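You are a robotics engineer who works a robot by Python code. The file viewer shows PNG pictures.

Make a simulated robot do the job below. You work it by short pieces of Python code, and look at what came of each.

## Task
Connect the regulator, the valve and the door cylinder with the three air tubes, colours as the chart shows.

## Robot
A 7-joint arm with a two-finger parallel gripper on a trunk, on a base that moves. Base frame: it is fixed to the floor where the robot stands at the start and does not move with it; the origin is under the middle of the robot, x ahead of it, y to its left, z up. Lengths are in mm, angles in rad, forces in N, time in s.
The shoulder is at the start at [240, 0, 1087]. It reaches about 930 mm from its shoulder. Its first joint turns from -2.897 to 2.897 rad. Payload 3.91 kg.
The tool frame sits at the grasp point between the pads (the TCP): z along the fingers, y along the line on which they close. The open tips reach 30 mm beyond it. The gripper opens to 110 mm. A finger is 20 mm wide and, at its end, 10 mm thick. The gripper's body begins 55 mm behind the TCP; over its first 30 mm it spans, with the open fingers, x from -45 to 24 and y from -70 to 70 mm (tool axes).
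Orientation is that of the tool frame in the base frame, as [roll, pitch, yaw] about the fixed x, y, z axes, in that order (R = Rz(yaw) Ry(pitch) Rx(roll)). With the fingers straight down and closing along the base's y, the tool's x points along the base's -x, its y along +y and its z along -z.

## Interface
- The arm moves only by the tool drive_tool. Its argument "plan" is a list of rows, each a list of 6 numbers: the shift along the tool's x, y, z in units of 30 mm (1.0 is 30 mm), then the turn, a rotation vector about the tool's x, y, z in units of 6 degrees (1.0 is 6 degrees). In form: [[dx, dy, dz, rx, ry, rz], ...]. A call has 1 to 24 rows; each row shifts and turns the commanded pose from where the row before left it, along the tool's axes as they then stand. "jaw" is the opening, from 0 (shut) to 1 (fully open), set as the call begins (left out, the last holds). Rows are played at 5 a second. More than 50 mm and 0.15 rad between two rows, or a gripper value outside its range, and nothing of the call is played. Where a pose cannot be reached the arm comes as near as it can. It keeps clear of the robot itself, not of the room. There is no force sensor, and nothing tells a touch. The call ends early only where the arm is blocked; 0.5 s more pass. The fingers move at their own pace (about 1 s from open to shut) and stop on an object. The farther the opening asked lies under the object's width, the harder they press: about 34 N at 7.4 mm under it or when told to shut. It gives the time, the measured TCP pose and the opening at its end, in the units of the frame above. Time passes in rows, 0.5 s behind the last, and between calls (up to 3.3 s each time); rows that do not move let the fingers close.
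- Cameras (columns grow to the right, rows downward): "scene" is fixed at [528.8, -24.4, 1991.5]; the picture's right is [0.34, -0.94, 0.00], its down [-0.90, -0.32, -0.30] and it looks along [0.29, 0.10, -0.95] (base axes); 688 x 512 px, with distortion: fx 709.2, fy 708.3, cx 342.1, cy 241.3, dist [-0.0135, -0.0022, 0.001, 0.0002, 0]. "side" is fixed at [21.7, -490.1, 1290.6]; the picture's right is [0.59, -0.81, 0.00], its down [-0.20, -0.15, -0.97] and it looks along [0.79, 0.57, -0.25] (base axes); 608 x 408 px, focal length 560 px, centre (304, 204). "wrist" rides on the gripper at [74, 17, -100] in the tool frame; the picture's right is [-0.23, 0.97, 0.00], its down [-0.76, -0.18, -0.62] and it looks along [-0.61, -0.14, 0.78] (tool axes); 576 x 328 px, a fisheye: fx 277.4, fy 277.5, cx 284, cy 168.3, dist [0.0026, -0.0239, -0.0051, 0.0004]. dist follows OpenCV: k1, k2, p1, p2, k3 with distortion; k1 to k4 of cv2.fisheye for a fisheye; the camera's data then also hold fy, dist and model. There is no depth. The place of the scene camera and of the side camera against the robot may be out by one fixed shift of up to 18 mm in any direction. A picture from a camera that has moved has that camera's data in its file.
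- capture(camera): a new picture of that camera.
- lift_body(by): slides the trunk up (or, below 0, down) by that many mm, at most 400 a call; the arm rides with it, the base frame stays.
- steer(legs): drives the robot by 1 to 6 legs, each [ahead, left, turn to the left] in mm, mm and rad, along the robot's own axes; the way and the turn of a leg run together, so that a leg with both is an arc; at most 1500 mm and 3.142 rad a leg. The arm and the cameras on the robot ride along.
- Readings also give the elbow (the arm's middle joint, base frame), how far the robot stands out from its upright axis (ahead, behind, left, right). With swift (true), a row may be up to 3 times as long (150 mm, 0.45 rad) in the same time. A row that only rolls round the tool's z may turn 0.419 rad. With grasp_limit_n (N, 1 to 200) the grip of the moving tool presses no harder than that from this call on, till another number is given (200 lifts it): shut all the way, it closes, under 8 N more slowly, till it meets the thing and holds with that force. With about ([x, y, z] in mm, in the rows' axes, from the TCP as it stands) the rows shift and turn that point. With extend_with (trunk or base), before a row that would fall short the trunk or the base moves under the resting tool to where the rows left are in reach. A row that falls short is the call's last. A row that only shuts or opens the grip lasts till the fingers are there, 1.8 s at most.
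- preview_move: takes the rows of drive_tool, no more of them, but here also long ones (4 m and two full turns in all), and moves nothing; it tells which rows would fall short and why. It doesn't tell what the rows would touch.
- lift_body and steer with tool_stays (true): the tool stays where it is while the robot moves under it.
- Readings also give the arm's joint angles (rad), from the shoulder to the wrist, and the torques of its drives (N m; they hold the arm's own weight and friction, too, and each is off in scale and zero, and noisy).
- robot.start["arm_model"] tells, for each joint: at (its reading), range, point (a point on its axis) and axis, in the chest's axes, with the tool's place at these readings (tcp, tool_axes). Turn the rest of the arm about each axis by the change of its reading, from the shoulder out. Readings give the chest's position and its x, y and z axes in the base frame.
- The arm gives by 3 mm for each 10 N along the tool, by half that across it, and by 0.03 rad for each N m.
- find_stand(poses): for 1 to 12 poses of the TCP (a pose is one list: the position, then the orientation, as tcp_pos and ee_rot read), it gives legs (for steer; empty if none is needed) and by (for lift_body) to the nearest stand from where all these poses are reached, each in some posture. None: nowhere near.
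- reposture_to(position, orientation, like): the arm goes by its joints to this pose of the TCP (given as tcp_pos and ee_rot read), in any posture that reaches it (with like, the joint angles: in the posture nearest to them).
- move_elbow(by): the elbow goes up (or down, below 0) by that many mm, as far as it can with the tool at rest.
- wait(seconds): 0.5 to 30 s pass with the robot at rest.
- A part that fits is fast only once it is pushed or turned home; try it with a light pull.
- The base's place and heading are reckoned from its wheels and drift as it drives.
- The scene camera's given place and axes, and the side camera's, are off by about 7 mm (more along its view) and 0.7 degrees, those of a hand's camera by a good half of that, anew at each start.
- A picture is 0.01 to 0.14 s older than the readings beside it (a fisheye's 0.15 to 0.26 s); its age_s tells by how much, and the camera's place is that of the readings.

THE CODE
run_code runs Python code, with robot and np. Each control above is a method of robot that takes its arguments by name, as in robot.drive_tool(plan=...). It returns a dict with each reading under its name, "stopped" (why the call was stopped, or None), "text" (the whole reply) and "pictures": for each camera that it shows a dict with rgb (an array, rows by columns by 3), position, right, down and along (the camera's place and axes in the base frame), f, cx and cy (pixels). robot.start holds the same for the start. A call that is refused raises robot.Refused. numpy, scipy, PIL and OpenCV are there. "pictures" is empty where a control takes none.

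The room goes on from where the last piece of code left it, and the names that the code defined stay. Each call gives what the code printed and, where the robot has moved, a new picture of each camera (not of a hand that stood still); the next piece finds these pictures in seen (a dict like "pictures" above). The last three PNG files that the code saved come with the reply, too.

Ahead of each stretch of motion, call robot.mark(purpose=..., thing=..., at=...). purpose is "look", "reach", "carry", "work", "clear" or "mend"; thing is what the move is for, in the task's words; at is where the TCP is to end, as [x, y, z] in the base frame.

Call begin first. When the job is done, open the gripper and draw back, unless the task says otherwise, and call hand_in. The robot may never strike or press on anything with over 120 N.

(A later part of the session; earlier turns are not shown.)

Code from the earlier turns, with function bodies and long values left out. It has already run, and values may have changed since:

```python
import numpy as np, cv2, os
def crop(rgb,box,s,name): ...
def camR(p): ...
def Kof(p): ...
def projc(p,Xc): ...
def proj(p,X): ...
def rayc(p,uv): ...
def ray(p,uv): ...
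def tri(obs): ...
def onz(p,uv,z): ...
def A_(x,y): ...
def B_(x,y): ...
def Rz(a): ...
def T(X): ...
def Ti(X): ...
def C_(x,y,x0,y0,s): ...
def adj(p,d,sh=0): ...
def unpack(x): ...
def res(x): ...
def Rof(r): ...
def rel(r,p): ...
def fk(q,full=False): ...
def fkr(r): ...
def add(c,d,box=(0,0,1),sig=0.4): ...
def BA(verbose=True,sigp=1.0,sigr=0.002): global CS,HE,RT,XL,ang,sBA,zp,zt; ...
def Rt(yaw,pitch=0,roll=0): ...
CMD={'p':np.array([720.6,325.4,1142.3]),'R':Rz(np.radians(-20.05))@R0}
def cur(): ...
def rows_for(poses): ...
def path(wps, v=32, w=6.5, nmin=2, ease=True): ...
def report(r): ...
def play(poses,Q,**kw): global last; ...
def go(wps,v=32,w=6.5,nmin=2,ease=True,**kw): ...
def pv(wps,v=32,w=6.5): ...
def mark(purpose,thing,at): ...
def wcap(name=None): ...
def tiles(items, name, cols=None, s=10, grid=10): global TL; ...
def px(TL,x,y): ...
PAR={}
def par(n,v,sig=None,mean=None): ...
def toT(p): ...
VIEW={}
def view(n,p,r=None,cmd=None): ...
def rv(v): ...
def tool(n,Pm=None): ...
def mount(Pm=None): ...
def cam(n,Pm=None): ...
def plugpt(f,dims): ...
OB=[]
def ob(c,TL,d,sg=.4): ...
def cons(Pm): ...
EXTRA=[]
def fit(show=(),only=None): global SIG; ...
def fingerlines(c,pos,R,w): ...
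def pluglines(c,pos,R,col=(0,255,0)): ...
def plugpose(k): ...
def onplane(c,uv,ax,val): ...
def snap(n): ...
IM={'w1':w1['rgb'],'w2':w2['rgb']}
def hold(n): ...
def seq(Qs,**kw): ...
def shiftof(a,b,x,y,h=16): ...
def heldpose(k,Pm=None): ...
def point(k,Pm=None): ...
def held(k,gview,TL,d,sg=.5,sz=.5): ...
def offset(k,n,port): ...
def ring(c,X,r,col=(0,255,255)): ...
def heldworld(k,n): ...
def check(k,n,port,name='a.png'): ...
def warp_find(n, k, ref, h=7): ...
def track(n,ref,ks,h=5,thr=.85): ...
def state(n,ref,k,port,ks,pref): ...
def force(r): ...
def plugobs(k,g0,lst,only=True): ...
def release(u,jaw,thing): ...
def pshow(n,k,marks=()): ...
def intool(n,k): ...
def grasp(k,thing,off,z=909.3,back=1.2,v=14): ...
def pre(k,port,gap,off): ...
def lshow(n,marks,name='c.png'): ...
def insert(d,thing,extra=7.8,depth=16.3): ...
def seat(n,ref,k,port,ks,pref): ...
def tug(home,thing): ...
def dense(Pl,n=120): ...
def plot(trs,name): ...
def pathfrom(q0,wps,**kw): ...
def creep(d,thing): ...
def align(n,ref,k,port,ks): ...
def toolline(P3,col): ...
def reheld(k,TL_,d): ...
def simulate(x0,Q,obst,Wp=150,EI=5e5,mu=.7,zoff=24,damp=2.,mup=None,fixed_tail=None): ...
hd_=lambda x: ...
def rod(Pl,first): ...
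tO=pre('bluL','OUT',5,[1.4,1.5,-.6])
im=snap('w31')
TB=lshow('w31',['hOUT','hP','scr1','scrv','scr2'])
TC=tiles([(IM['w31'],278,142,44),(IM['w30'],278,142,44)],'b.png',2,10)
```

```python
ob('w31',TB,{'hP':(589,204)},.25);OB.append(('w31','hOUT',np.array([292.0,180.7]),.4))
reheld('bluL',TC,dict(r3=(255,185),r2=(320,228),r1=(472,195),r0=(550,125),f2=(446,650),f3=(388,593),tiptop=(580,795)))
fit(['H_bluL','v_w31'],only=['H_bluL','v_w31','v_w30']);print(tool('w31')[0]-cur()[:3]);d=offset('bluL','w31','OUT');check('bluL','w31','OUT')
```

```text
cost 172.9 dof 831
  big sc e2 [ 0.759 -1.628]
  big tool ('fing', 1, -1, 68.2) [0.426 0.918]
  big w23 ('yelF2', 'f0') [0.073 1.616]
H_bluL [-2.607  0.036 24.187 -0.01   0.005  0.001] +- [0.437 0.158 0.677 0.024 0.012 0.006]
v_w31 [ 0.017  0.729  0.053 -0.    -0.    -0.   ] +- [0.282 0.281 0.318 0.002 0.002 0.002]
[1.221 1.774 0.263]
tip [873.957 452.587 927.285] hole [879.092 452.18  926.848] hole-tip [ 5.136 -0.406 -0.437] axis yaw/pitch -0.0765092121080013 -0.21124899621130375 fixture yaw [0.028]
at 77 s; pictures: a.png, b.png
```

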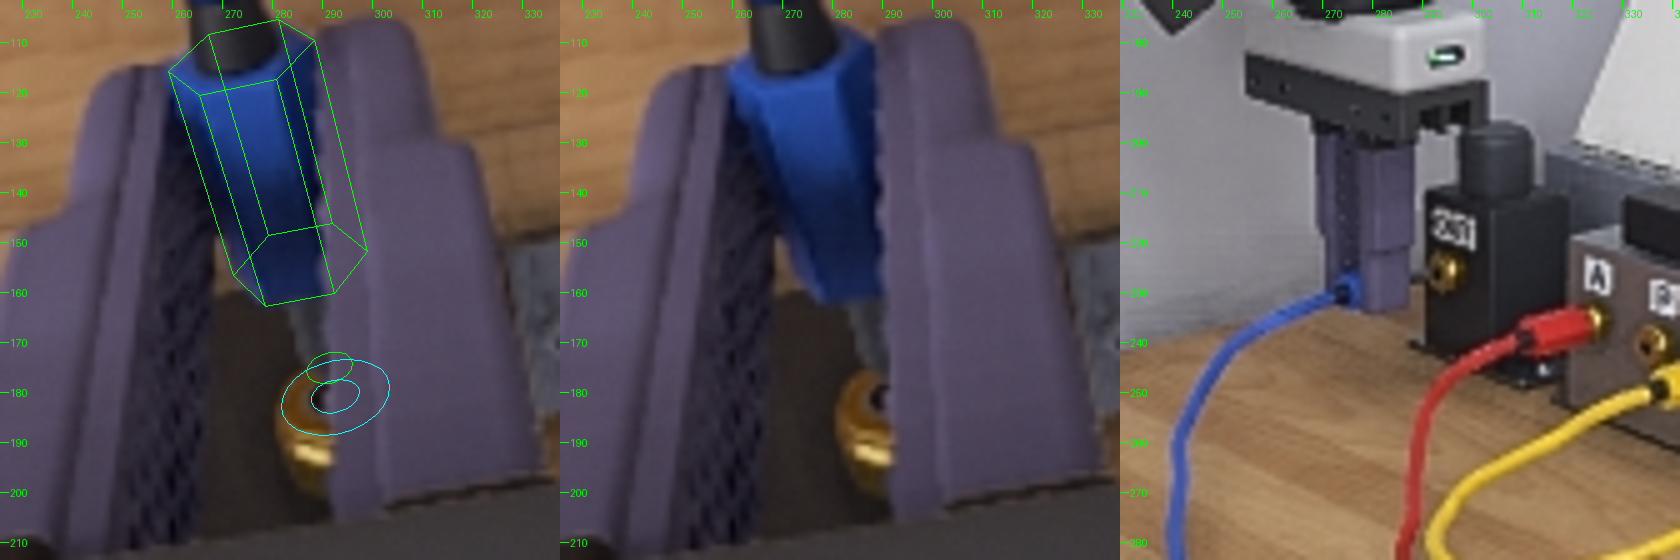

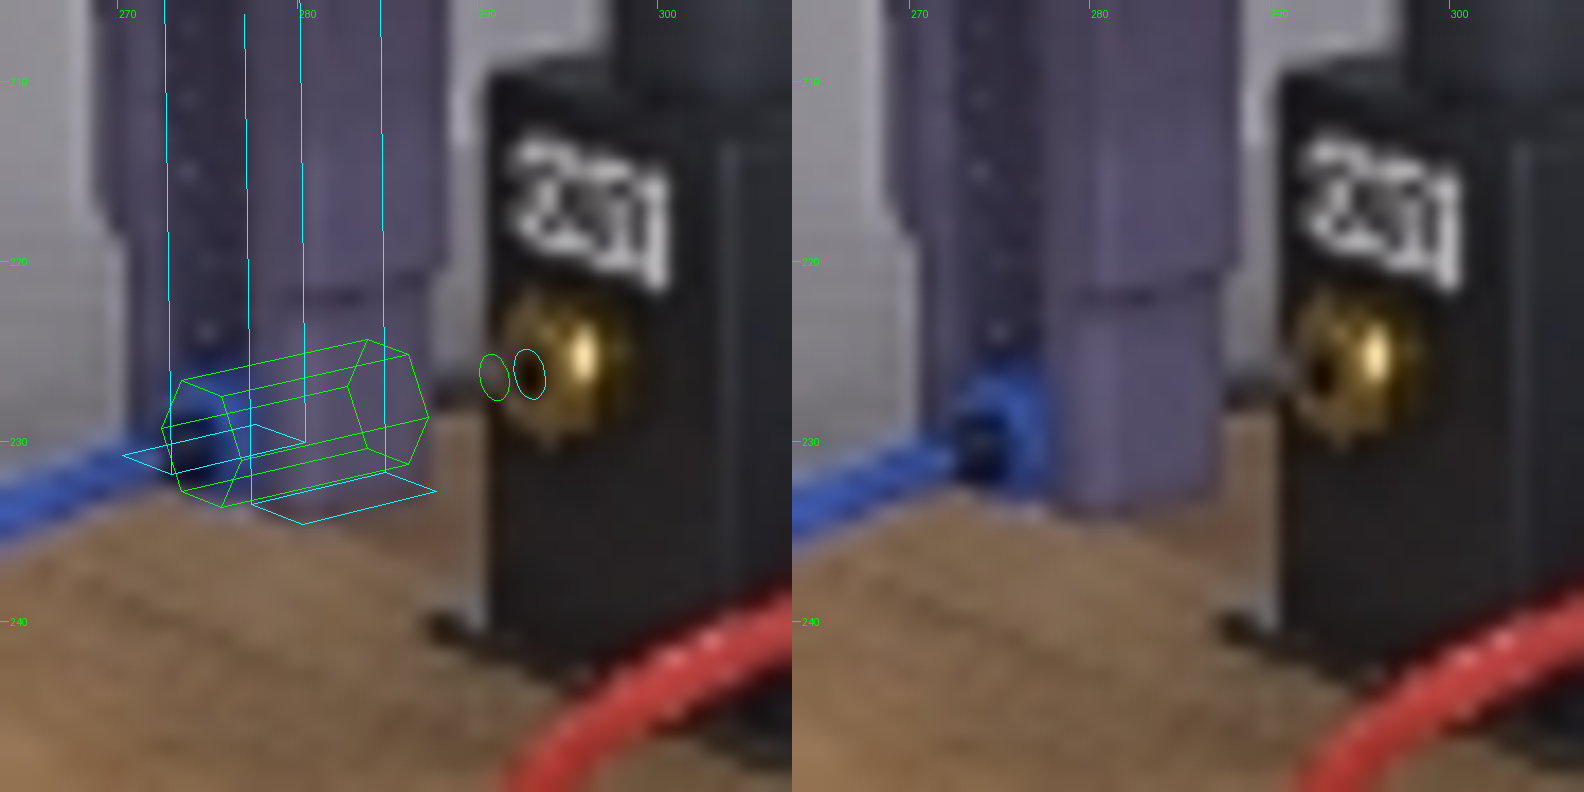

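```python
home=insert([5.1,-.45,-.2],'blue air tube into regulator port OUT')
```

```text
t 78.8 stopped None cmd [852.469 450.409 951.117   0.   ] tcp [852.298 451.844 951.5  ] fk [853.11  450.947 951.747] rot err [ 0.002 -0.001  0.001] w 14.8
  q [-1.396, 1.714, 1.541, 1.529, -1.716, -1.607, -0.227] tau [0.22, 17.41, -8.46, -1.78, 0.39, 0.84, -0.04] elbow [ 496.136  499.295 1137.7  ] chest z 1086.1
force [3.941 0.829]
t 80.0 stopped None cmd [869.069 450.409 951.117   0.   ] tcp [863.177 451.012 951.3  ] fk [864.189 452.65  952.531] rot err [ 0.006  0.02  -0.   ] w 14.8
  q [-1.351, 1.709, 1.545, 1.464, -1.714, -1.63, -0.208] tau [4.98, 20.62, -11.53, -3.93, 1.72, 4.87, -0.12] elbow [ 510.922  493.5   1135.8  ] chest z 1086.6
force [22.268  2.969]
at 80 s; pictures: scene, wrist, side
```

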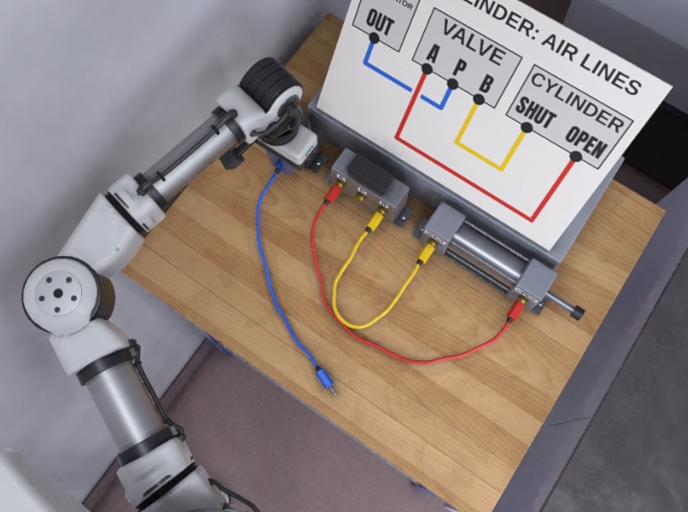

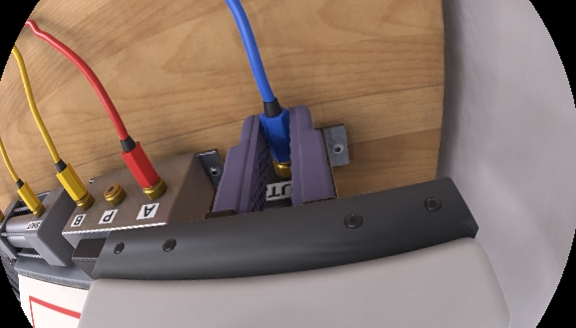

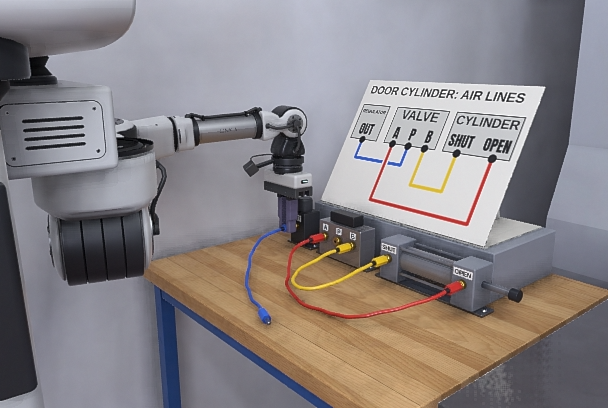

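```python
seat('w32','w31','bluL','OUT',['hP'],'w31')
```

```text
hP 0.909 [110.338 188.826] [-0.757  1.483]
plug shift [ 0.014 -0.156]
cost 189.9 dof 854
  big sc e2 [ 0.759 -1.628]
  big tool ('fing', 1, -1, 68.2) [0.426 0.918]
  big w23 ('yelF2', 'f0') [0.073 1.616]
tool-cmd [-5.048  1.748 -0.43 ]
tip [896.363 452.017 925.699] hole [879.092 452.18  926.848] hole-tip [-17.271   0.163   1.149] axis yaw/pitch -0.14457313055665633 -1.4281142971662935 fixture yaw [0.028]
at 80 s; pictures: a.png
```

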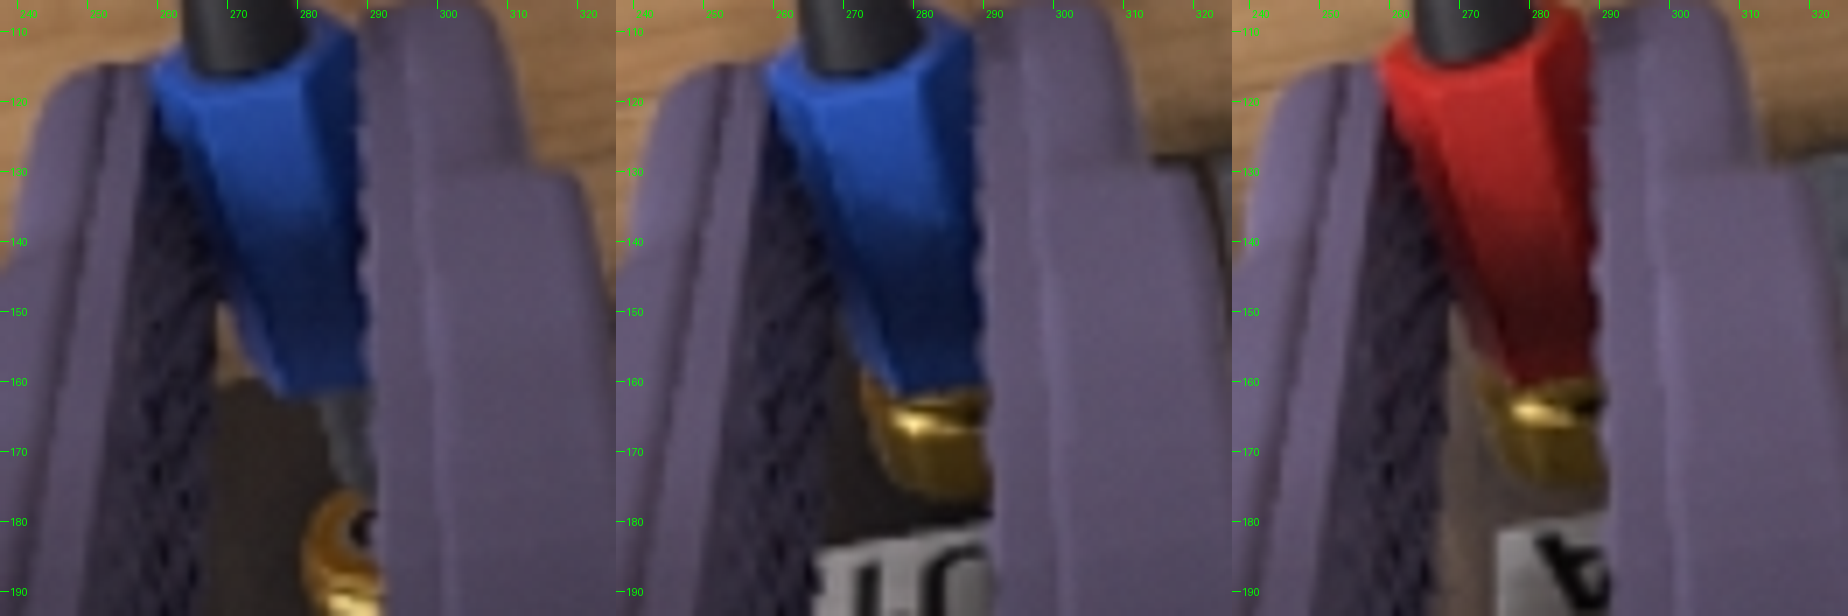

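```python
r=tug(home-.2,'blue air tube in regulator port OUT')
```

```text
t 80.8 stopped None cmd [857.069 450.409 951.117   0.   ] tcp [863.441 451.186 950.4  ] fk [861.688 450.982 951.081] rot err [ 0.002 -0.006  0.002] w 14.8
  q [-1.377, 1.707, 1.534, 1.503, -1.702, -1.609, -0.222] tau [-2.79, 17.86, -7.77, 0.08, -0.76, -2.01, -0.03] elbow [ 502.125  497.783 1135.1  ] chest z 1085.3
force [-9.253 -1.303]
at 81 s; pictures: scene, wrist, side
```

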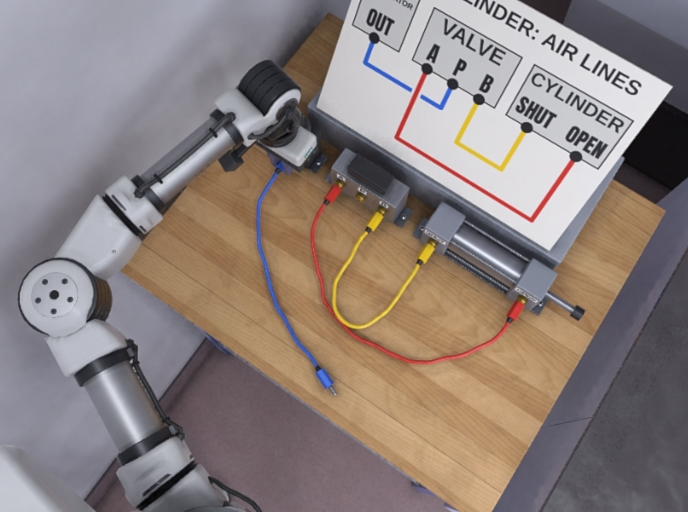

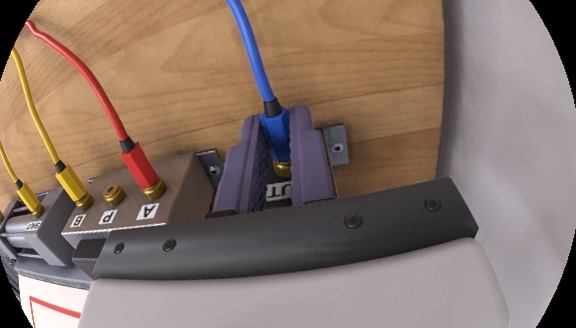

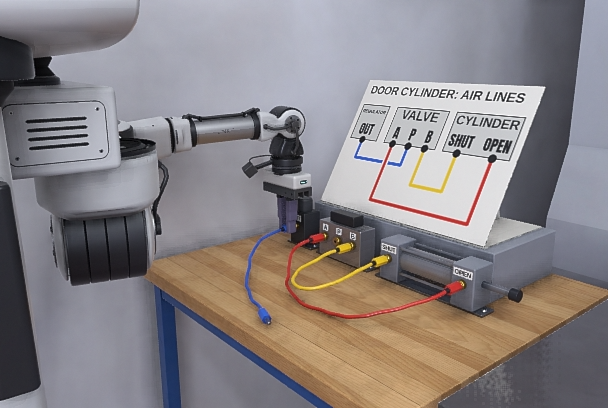

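```python
seat('w33','w31','bluL','OUT',['hP'],'w31')
TA=tiles([(IM['w33c'],324,379,26),(IM['w33s'],264,314,26)],'b.png',2,15)
```

```text
hP 0.94 [109.752 189.225] [-1.457  0.183]
plug shift [ 0.137 -0.359]
cost 184.1 dof 854
  big sc e2 [ 0.759 -1.628]
  big tool ('fing', 1, -1, 68.2) [0.426 0.918]
  big w23 ('yelF2', 'f0') [0.073 1.616]
tool-cmd [ 5.62   1.897 -0.751]
tip [895.705 452.354 926.274] hole [879.092 452.18  926.848] hole-tip [-16.612  -0.174   0.574] axis yaw/pitch 0.025008190017438963 0.14125370698328632 fixture yaw [0.028]
at 81 s; pictures: a.png, b.png
```

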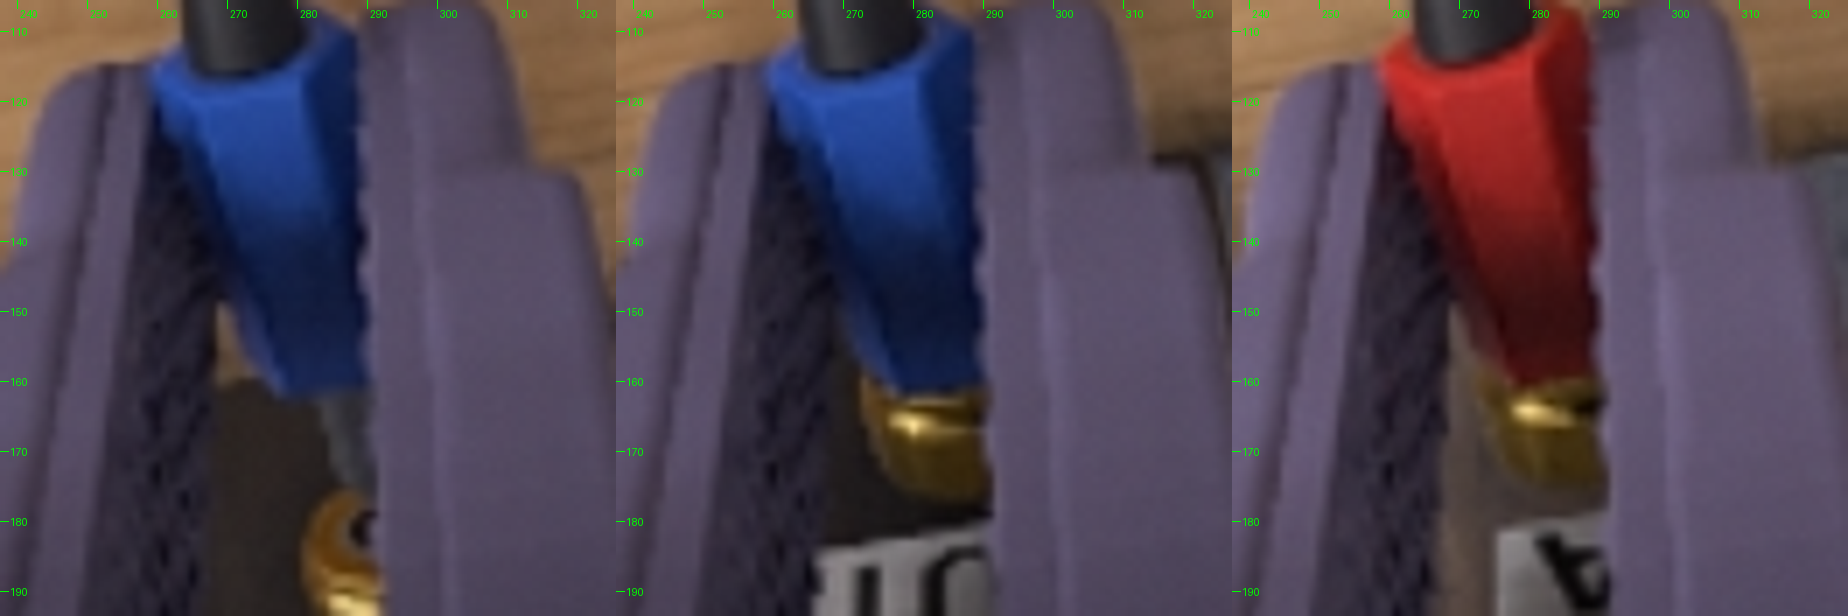

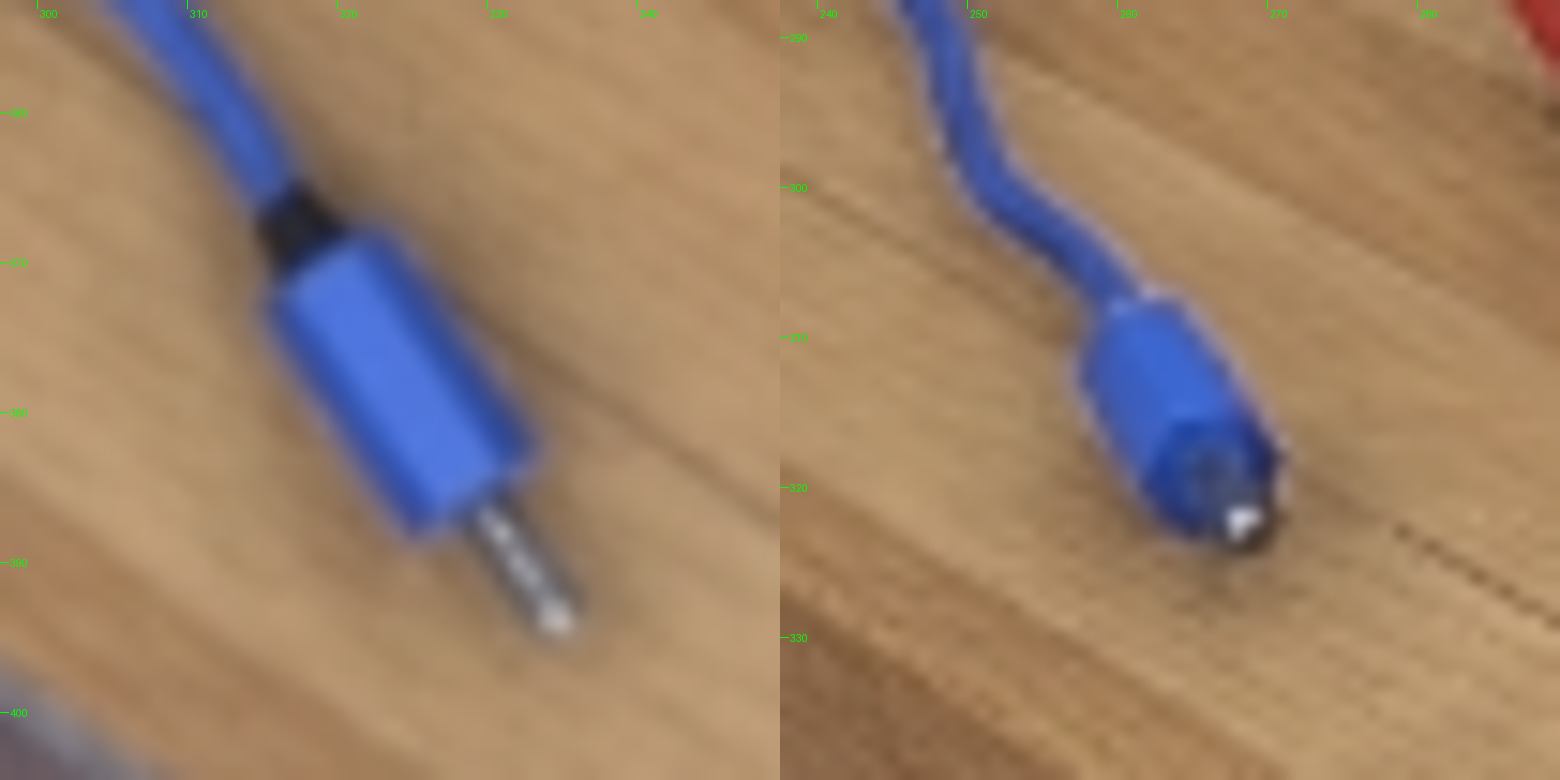

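```python
plugobs('bluR3',[625,205,-112],[('sc',TA,{'c':(400,383),'tip':(566,636)},.5),('sd',TA,{'c':(1180,420),'tip':(1245,525)},.6)])
for a,b in(((400,383),(1180,420)),((566,636),(1245,525)),((478,495),(1215,482))): print(tri([(cam('sc'),px(TA,*a)),(cam('sd'),px(TA,*b))]))
g=PAR['G_bluR3'];yw=float(g[2]);dv=np.array([np.cos(np.radians(yw)),np.sin(np.radians(yw))]);tR_=g[:2]-2*dv-[1.2,1.5];c=cur()
wpR=[[853,c[1]-1,980,-3],[780,385,995,-38],[tR_[0]+14,tR_[1]+18,965,yw+9],[*tR_,936,yw]]
pv(wpR+[[*tR_,909.5,yw]],v=36,w=8)
```

```text
cost 174.1 dof 857
  big sc e2 [ 0.759 -1.628]
  big tool ('fing', 1, -1, 68.2) [0.426 0.918]
  big w23 ('yelF2', 'f0') [0.073 1.616]
G_bluR3 [ 623.906  204.264 -111.872] +- [0.601 0.507 1.594]
(array([624.179, 204.468, 883.915]), [array([ 0.11 , -0.043]), array([-0.112,  0.007])])
(array([612.628, 176.281, 886.136]), [array([-0.03 ,  0.012]), array([ 0.032, -0.002])])
(array([619.544, 191.649, 882.996]), [array([ 0.103, -0.04 ]), array([-0.106,  0.007])])
18 rows
would fall short: row 17 (row 17: joint 4 at its end (1 is at the shoulder); short by 25.0 mm and 0.017 rad; the last pose is in reach with the trunk moved by -100.0 mm; with extend_with the robot looks for a place from which the rows are in reach)
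at 81 s; pictures: scene, wrist, side
```

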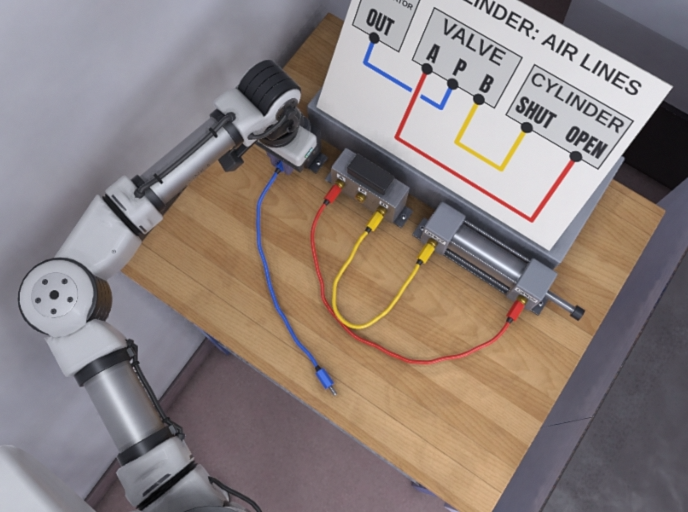

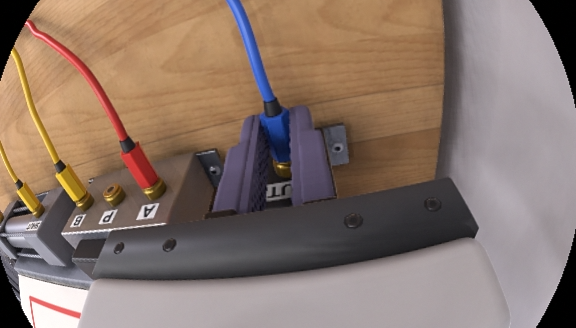

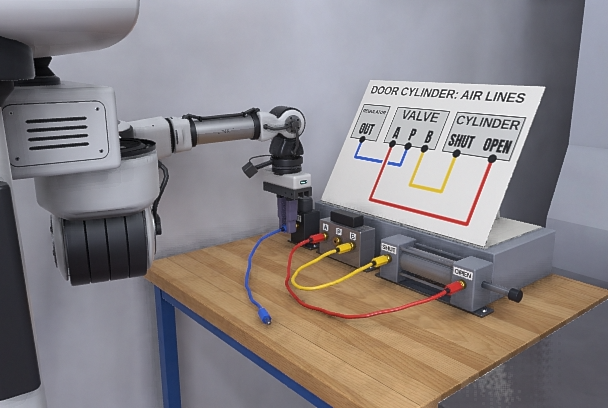

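```python
r=release(home,0.3,'blue air tube at regulator port OUT')
mark('reach','blue air tube, second plug',[*tR_,909.5])
if r['gripper_width']>24:
    r=go([[852,c[1]-1,980,-3],[780,385,1002,-38],[*tR_,1004,yw]],v=36,w=8)
    if not r['stopped']:
        z0=r['chest position'][2];r=robot.lift_body(by=-68);last=r;CMD['p']=CMD['p']+[0,0,-68];report(r);print(z0-r['chest position'][2])
```

```text
t 81.6 stopped None cmd [861.269 450.409 951.117   0.   ] tcp [862.829 451.54  951.9  ] fk [862.51  451.13  951.331] rot err [-0.002  0.002 -0.   ] w 33.4
  q [-1.367, 1.707, 1.536, 1.491, -1.703, -1.62, -0.22] tau [0.33, 18.97, -8.76, -1.12, -0.08, -0.08, 0.0] elbow [ 504.501  496.242 1135.5  ] chest z 1085.2
t 85.4 stopped None cmd [ 623.451  204.62  1004.    -111.872] tcp [ 622.876  209.122 1003.   ] fk [ 623.089  208.149 1003.709] rot err [ 0.004 -0.002  0.003] w 33.4
  q [-1.559, 1.73, 1.15, 2.517, -2.009, -1.681, 0.848] tau [-0.2, 10.29, -5.59, -3.36, -0.04, 0.01, -0.09] elbow [ 431.048  516.027 1154.3  ] chest z 1083.9
t 86.8 stopped None cmd [ 623.451  204.62   936.    -111.872] tcp [624.661 209.803 936.   ] fk [623.596 209.946 935.229] rot err [ 0.004 -0.001 -0.002] w 33.4
  q [-1.562, 1.728, 1.164, 2.52, -1.997, -1.674, 0.848] tau [-0.26, 10.61, -5.33, -3.11, 0.11, 0.04, -0.06] elbow [ 436.446  515.187 1088.1  ] chest z 1019.5
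64.40000000000009
at 87 s; pictures: scene, wrist, side
```

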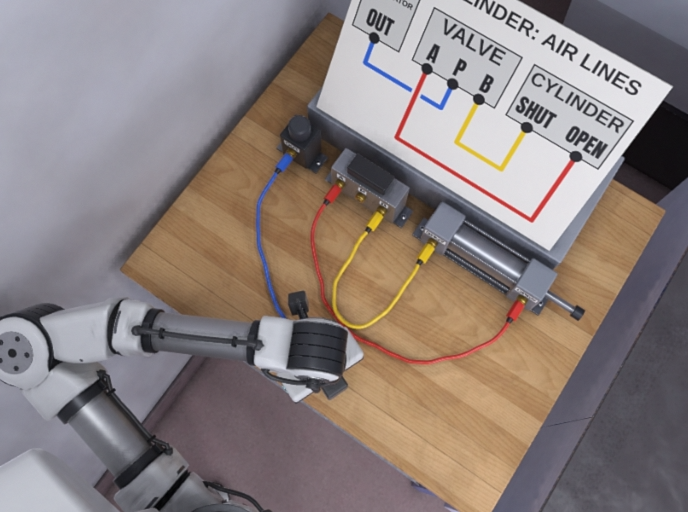

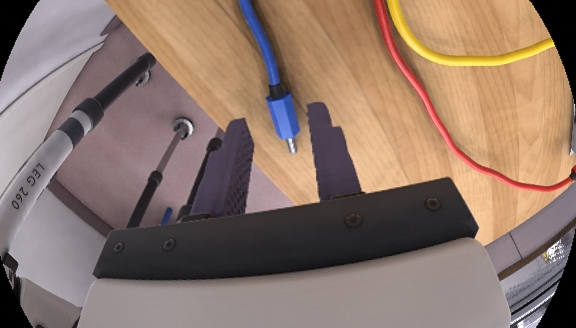

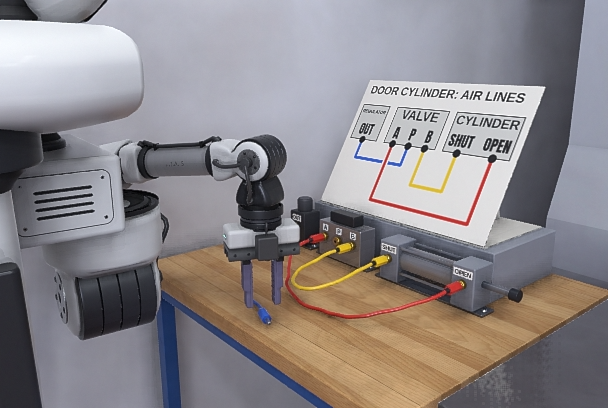

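```python
im=snap('w34');VIEW['w34']['cmd']=None;intool('w34','bluR3');TA,_=pshow('w34','bluR3');c=cur();pv([[c[0],c[1],905,c[3]]],v=14)
```

```text
tool [624.585 209.762 935.872] tool-cmd [ 1.134  5.142 -0.128] plug in tool [-5.314  1.56  50.185] tip clearance [27.088] heading diff 1.4210854715202004e-14
5 rows
every row is in reach
at 87 s; pictures: scene, wrist, side, a.png
```

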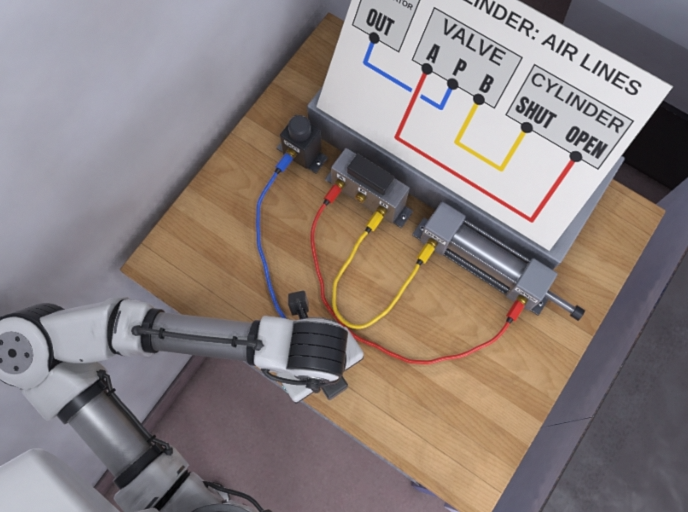

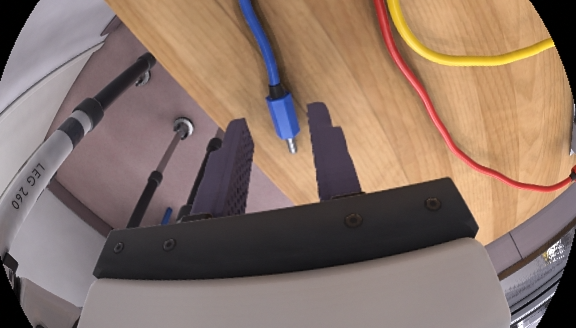

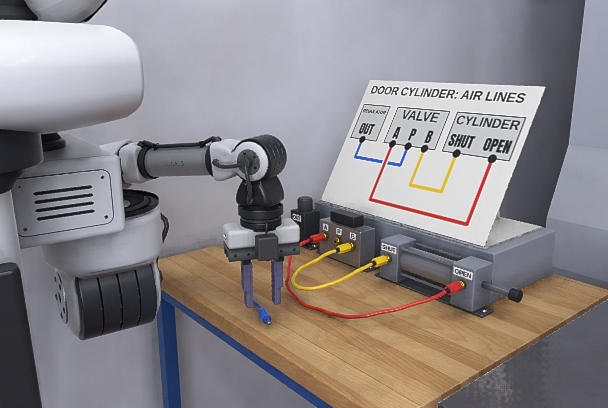

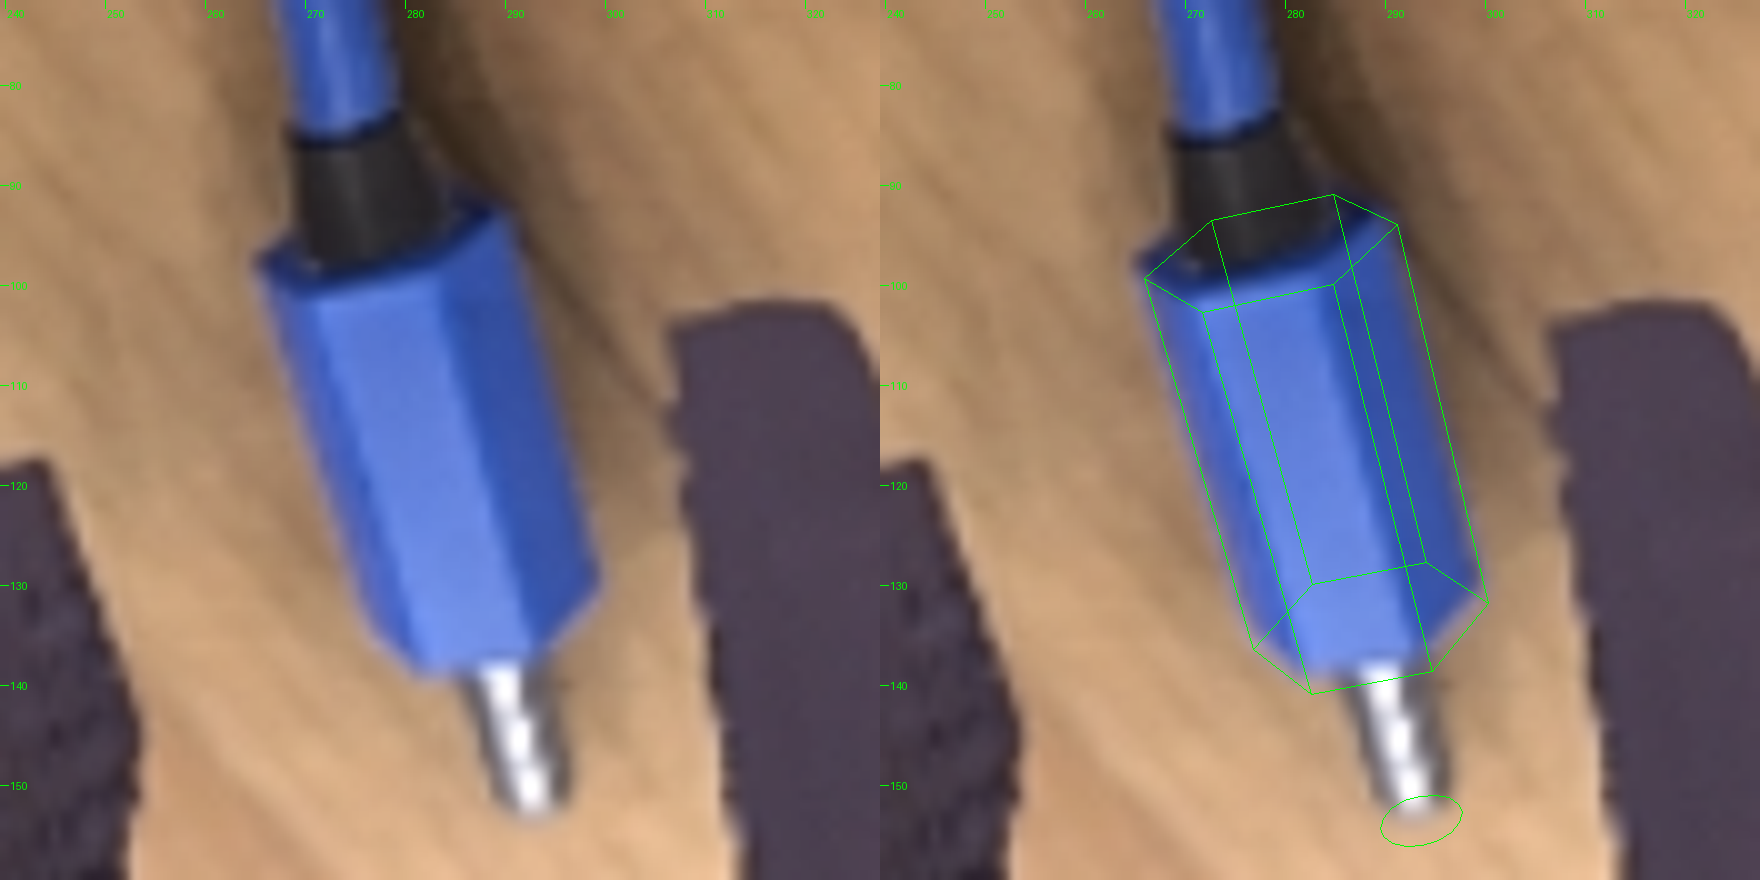

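```python
ob('w34',TA,{('bluR3',f):xy for f,xy in dict(r3=(253,262),r2=(313,302),r1=(433,268),r0=(507,210),f0=(604,585),f1=(540,656),f2=(420,680),f3=(365,625),tiptop=(538,822)).items()},.45)
fit(['G_bluR3'],only=['G_bluR3','v_w34']);intool('w34','bluR3')
off=.75*(tool('w34')[0]-cur()[:3])[:2]+.25*np.array([1.2,1.5])
r=grasp('bluR3','blue air tube, second plug',off,z=909.7,back=2.2)
```

```text
cost 180.9 dof 875
  big sc e2 [ 0.759 -1.628]
  big tool ('fing', 1, -1, 68.2) [0.426 0.918]
  big w23 ('yelF2', 'f0') [0.073 1.616]
G_bluR3 [ 623.839  204.663 -111.362] +- [0.376 0.411 0.362]
tool [624.574 209.161 936.378] tool-cmd [1.123 4.541 0.378] plug in tool [-4.374  1.147 50.693] tip clearance [27.593] heading diff 0.5096663314592433
t 87.8 stopped None cmd [ 623.498  202.931  909.7   -111.362] tcp [623.113 206.287 911.1  ] fk [623.427 207.551 909.378] rot err [ 0.002 -0.001  0.001] w 33.3
  q [-1.557, 1.698, 1.243, 2.552, -1.916, -1.644, 0.824] tau [-0.46, 10.49, -4.19, -1.67, -0.31, -0.26, -0.08] elbow [ 437.127  513.402 1078.3  ] chest z 1019.5
t 88.7 stopped None cmd [ 623.498  202.931  909.7   -111.362] tcp [622.868 206.429 911.1  ] fk [623.216 207.437 909.749] rot err [0.002 0.001 0.001] w 14.7
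  q [-1.557, 1.698, 1.241, 2.553, -1.916, -1.644, 0.824] tau [-0.56, 10.47, -5.45, -2.22, 0.13, 0.15, -0.03] elbow [ 437.127  513.402 1078.3  ] chest z 1019.5
at 89 s; pictures: scene, wrist, side
```

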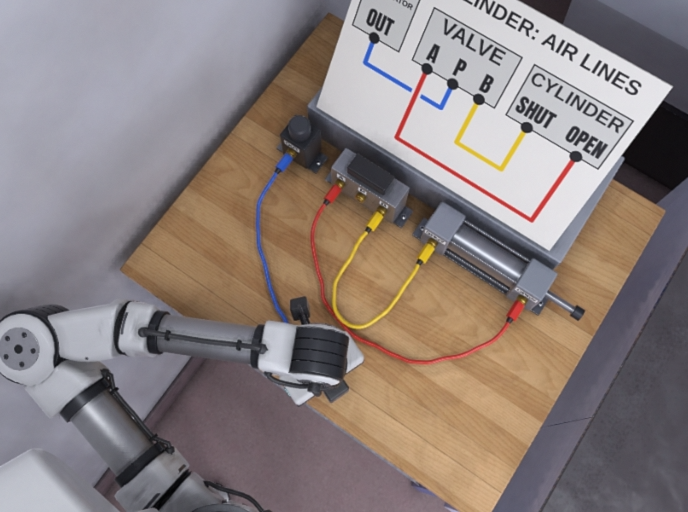

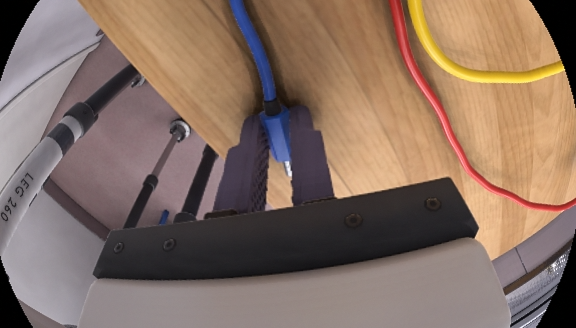

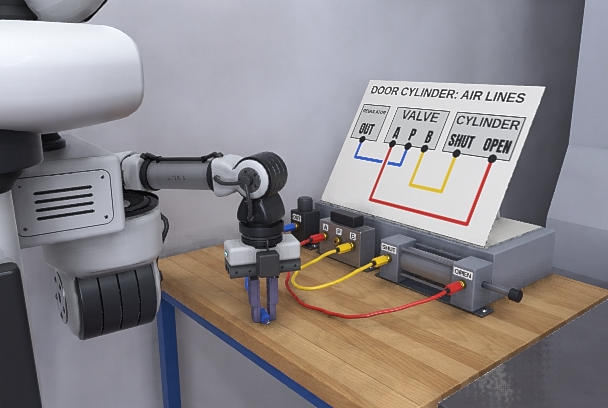

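```python
im=snap('w35');VIEW['w35']['cmd']=None;print(tool('w35')[0]-cur()[:3])
TC=tiles([(im,278,138,44),(IM['w30'],278,138,44)],'a.png',2,10)
tiles([(IM['w35s'],264,308,26,fingerlines(cam('sd'),*tool('w35'),14)),(IM['w35s'],264,308,26)],'b.png',2,15)
```

```text
[0.241 4.148 0.581]
at 89 s; pictures: a.png, b.png
```

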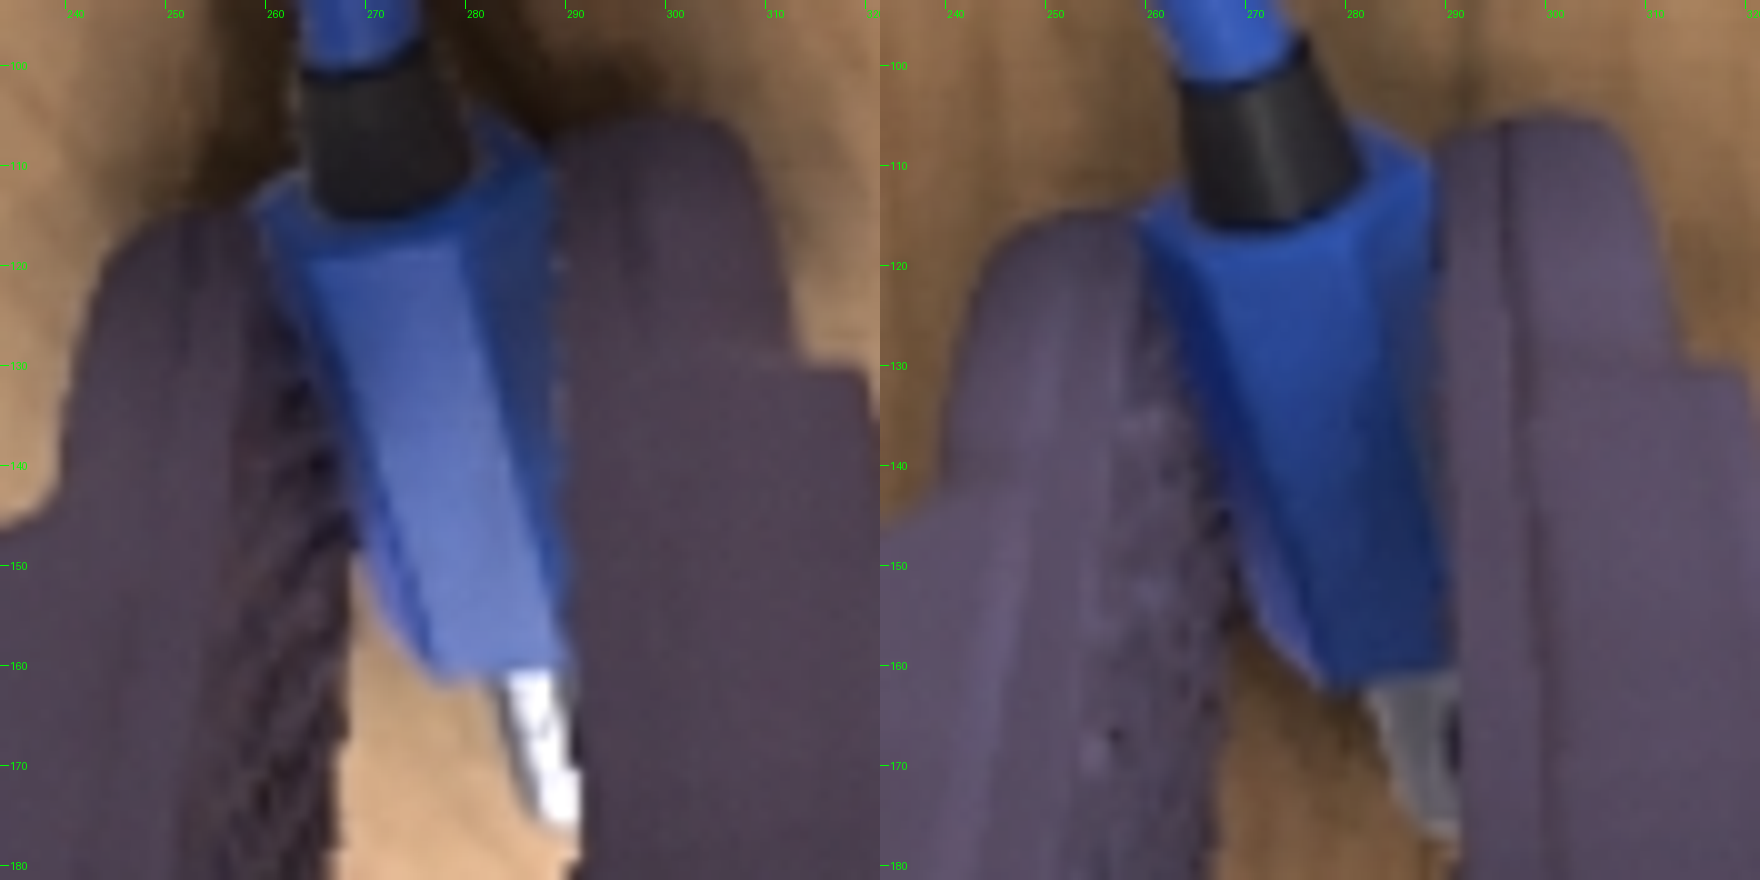

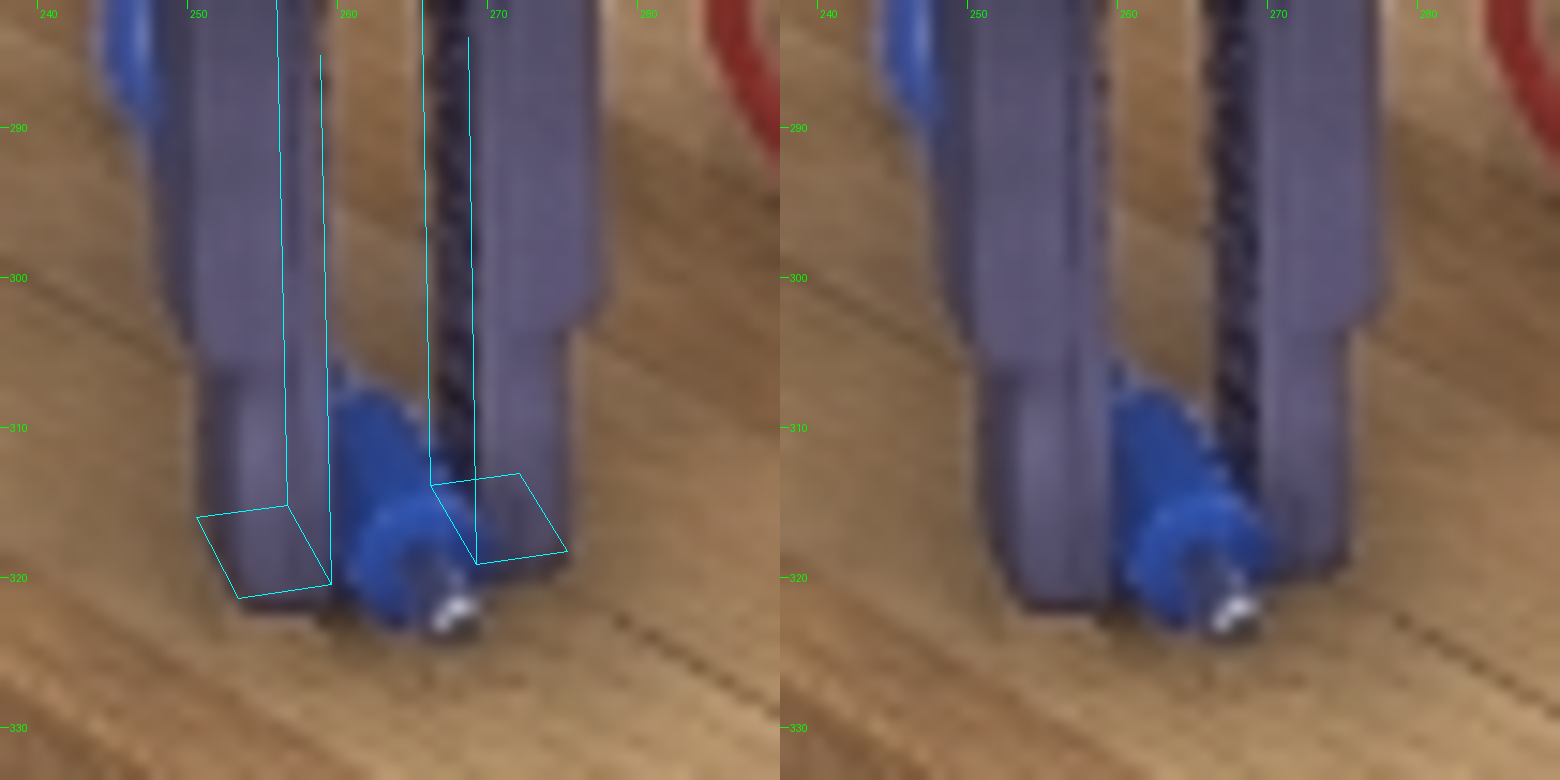

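```python
held('bluR','w35',TC,dict(r3=(250,207),r2=(310,262),r1=(460,239),r0=(551,160),f2=(436,689),f3=(380,622),tiptop=(573,832)),sz=.7)
EXTRA.append(lambda Pm:[(tool('w35',Pm)[0][2]-909.2)/.5])
fit(['H_bluR'],only=['H_bluR','v_w35'])
tP=pre('bluR','P',6.5,[1.1,2.6,-.1]);print(tP)
wP=[[630,211,948,-106],[692,262,986,-72],[772,303,986,-28],[820,tP[1],963,-4],[*tP,0]]
poses,Q=path(wP,v=27,w=7.5);txt=robot.preview_move(plan=rows_for(poses))['text'];print(len(poses),txt)
if 'every row is in reach' in txt:
    mark('carry','blue air tube to valve port P',tP)
    r=play(poses,Q)
```

```text
cost 183.7 dof 900
  big sc e2 [ 0.759 -1.628]
  big tool ('fing', 1, -1, 68.2) [0.426 0.918]
  big w23 ('yelF2', 'f0') [0.073 1.616]
H_bluR [-1.908  0.019 23.645 -0.076  0.01   0.007] +- [0.427 0.16  0.669 0.023 0.011 0.006]
[839.198 314.632 950.925]
18 every row is in reach
t 92.7 stopped None cmd [839.198 314.632 950.925   0.   ] tcp [840.204 319.903 950.1  ] fk [842.92  319.374 948.585] rot err [-0.001 -0.     0.002] w 14.7
  q [-1.319, 1.88, 1.477, 1.745, -1.89, -1.607, -0.536] tau [-0.62, 15.49, -7.93, -2.46, 0.08, 0.01, 0.05] elbow [ 511.626  477.235 1129.7  ] chest z 1017.1
at 93 s; pictures: scene, wrist, side
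```

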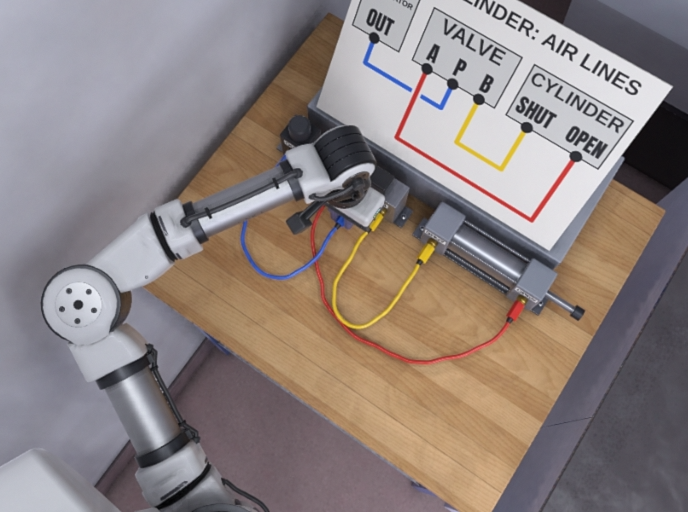

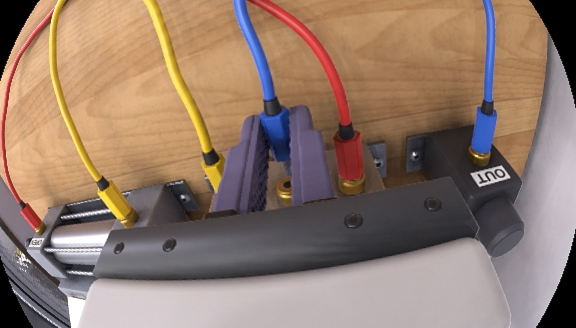

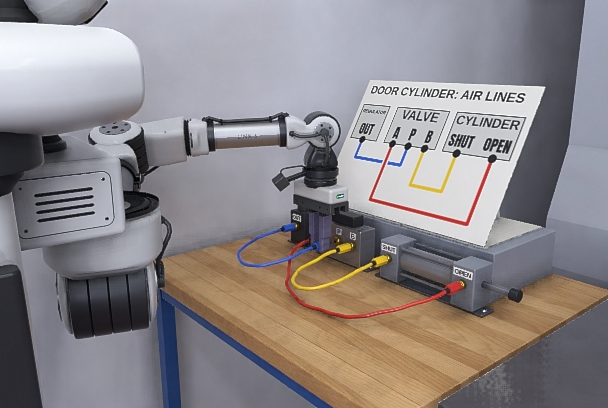

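```python
im=snap('w36');VIEW['w36']['cmd']=None
offset('bluR','w36','P');check('bluR','w36','P');TB=lshow('w36',['hP','scr1','scrv','scr2','scrc'])
TC=tiles([(IM['w36'],278,142,44),(IM['w35'],278,142,44)],'b.png',2,10)
```

```text
tip [873.669 319.934 925.194] hole [878.934 317.044 926.869] hole-tip [ 5.265 -2.889  1.675] axis yaw/pitch -0.5002033813447634 -0.6324594788256188 fixture yaw [0.028]
['hP', 'scr1', 'scrv', 'scr2', 'scrc']
at 93 s; pictures: a.png, c.png, b.png
```

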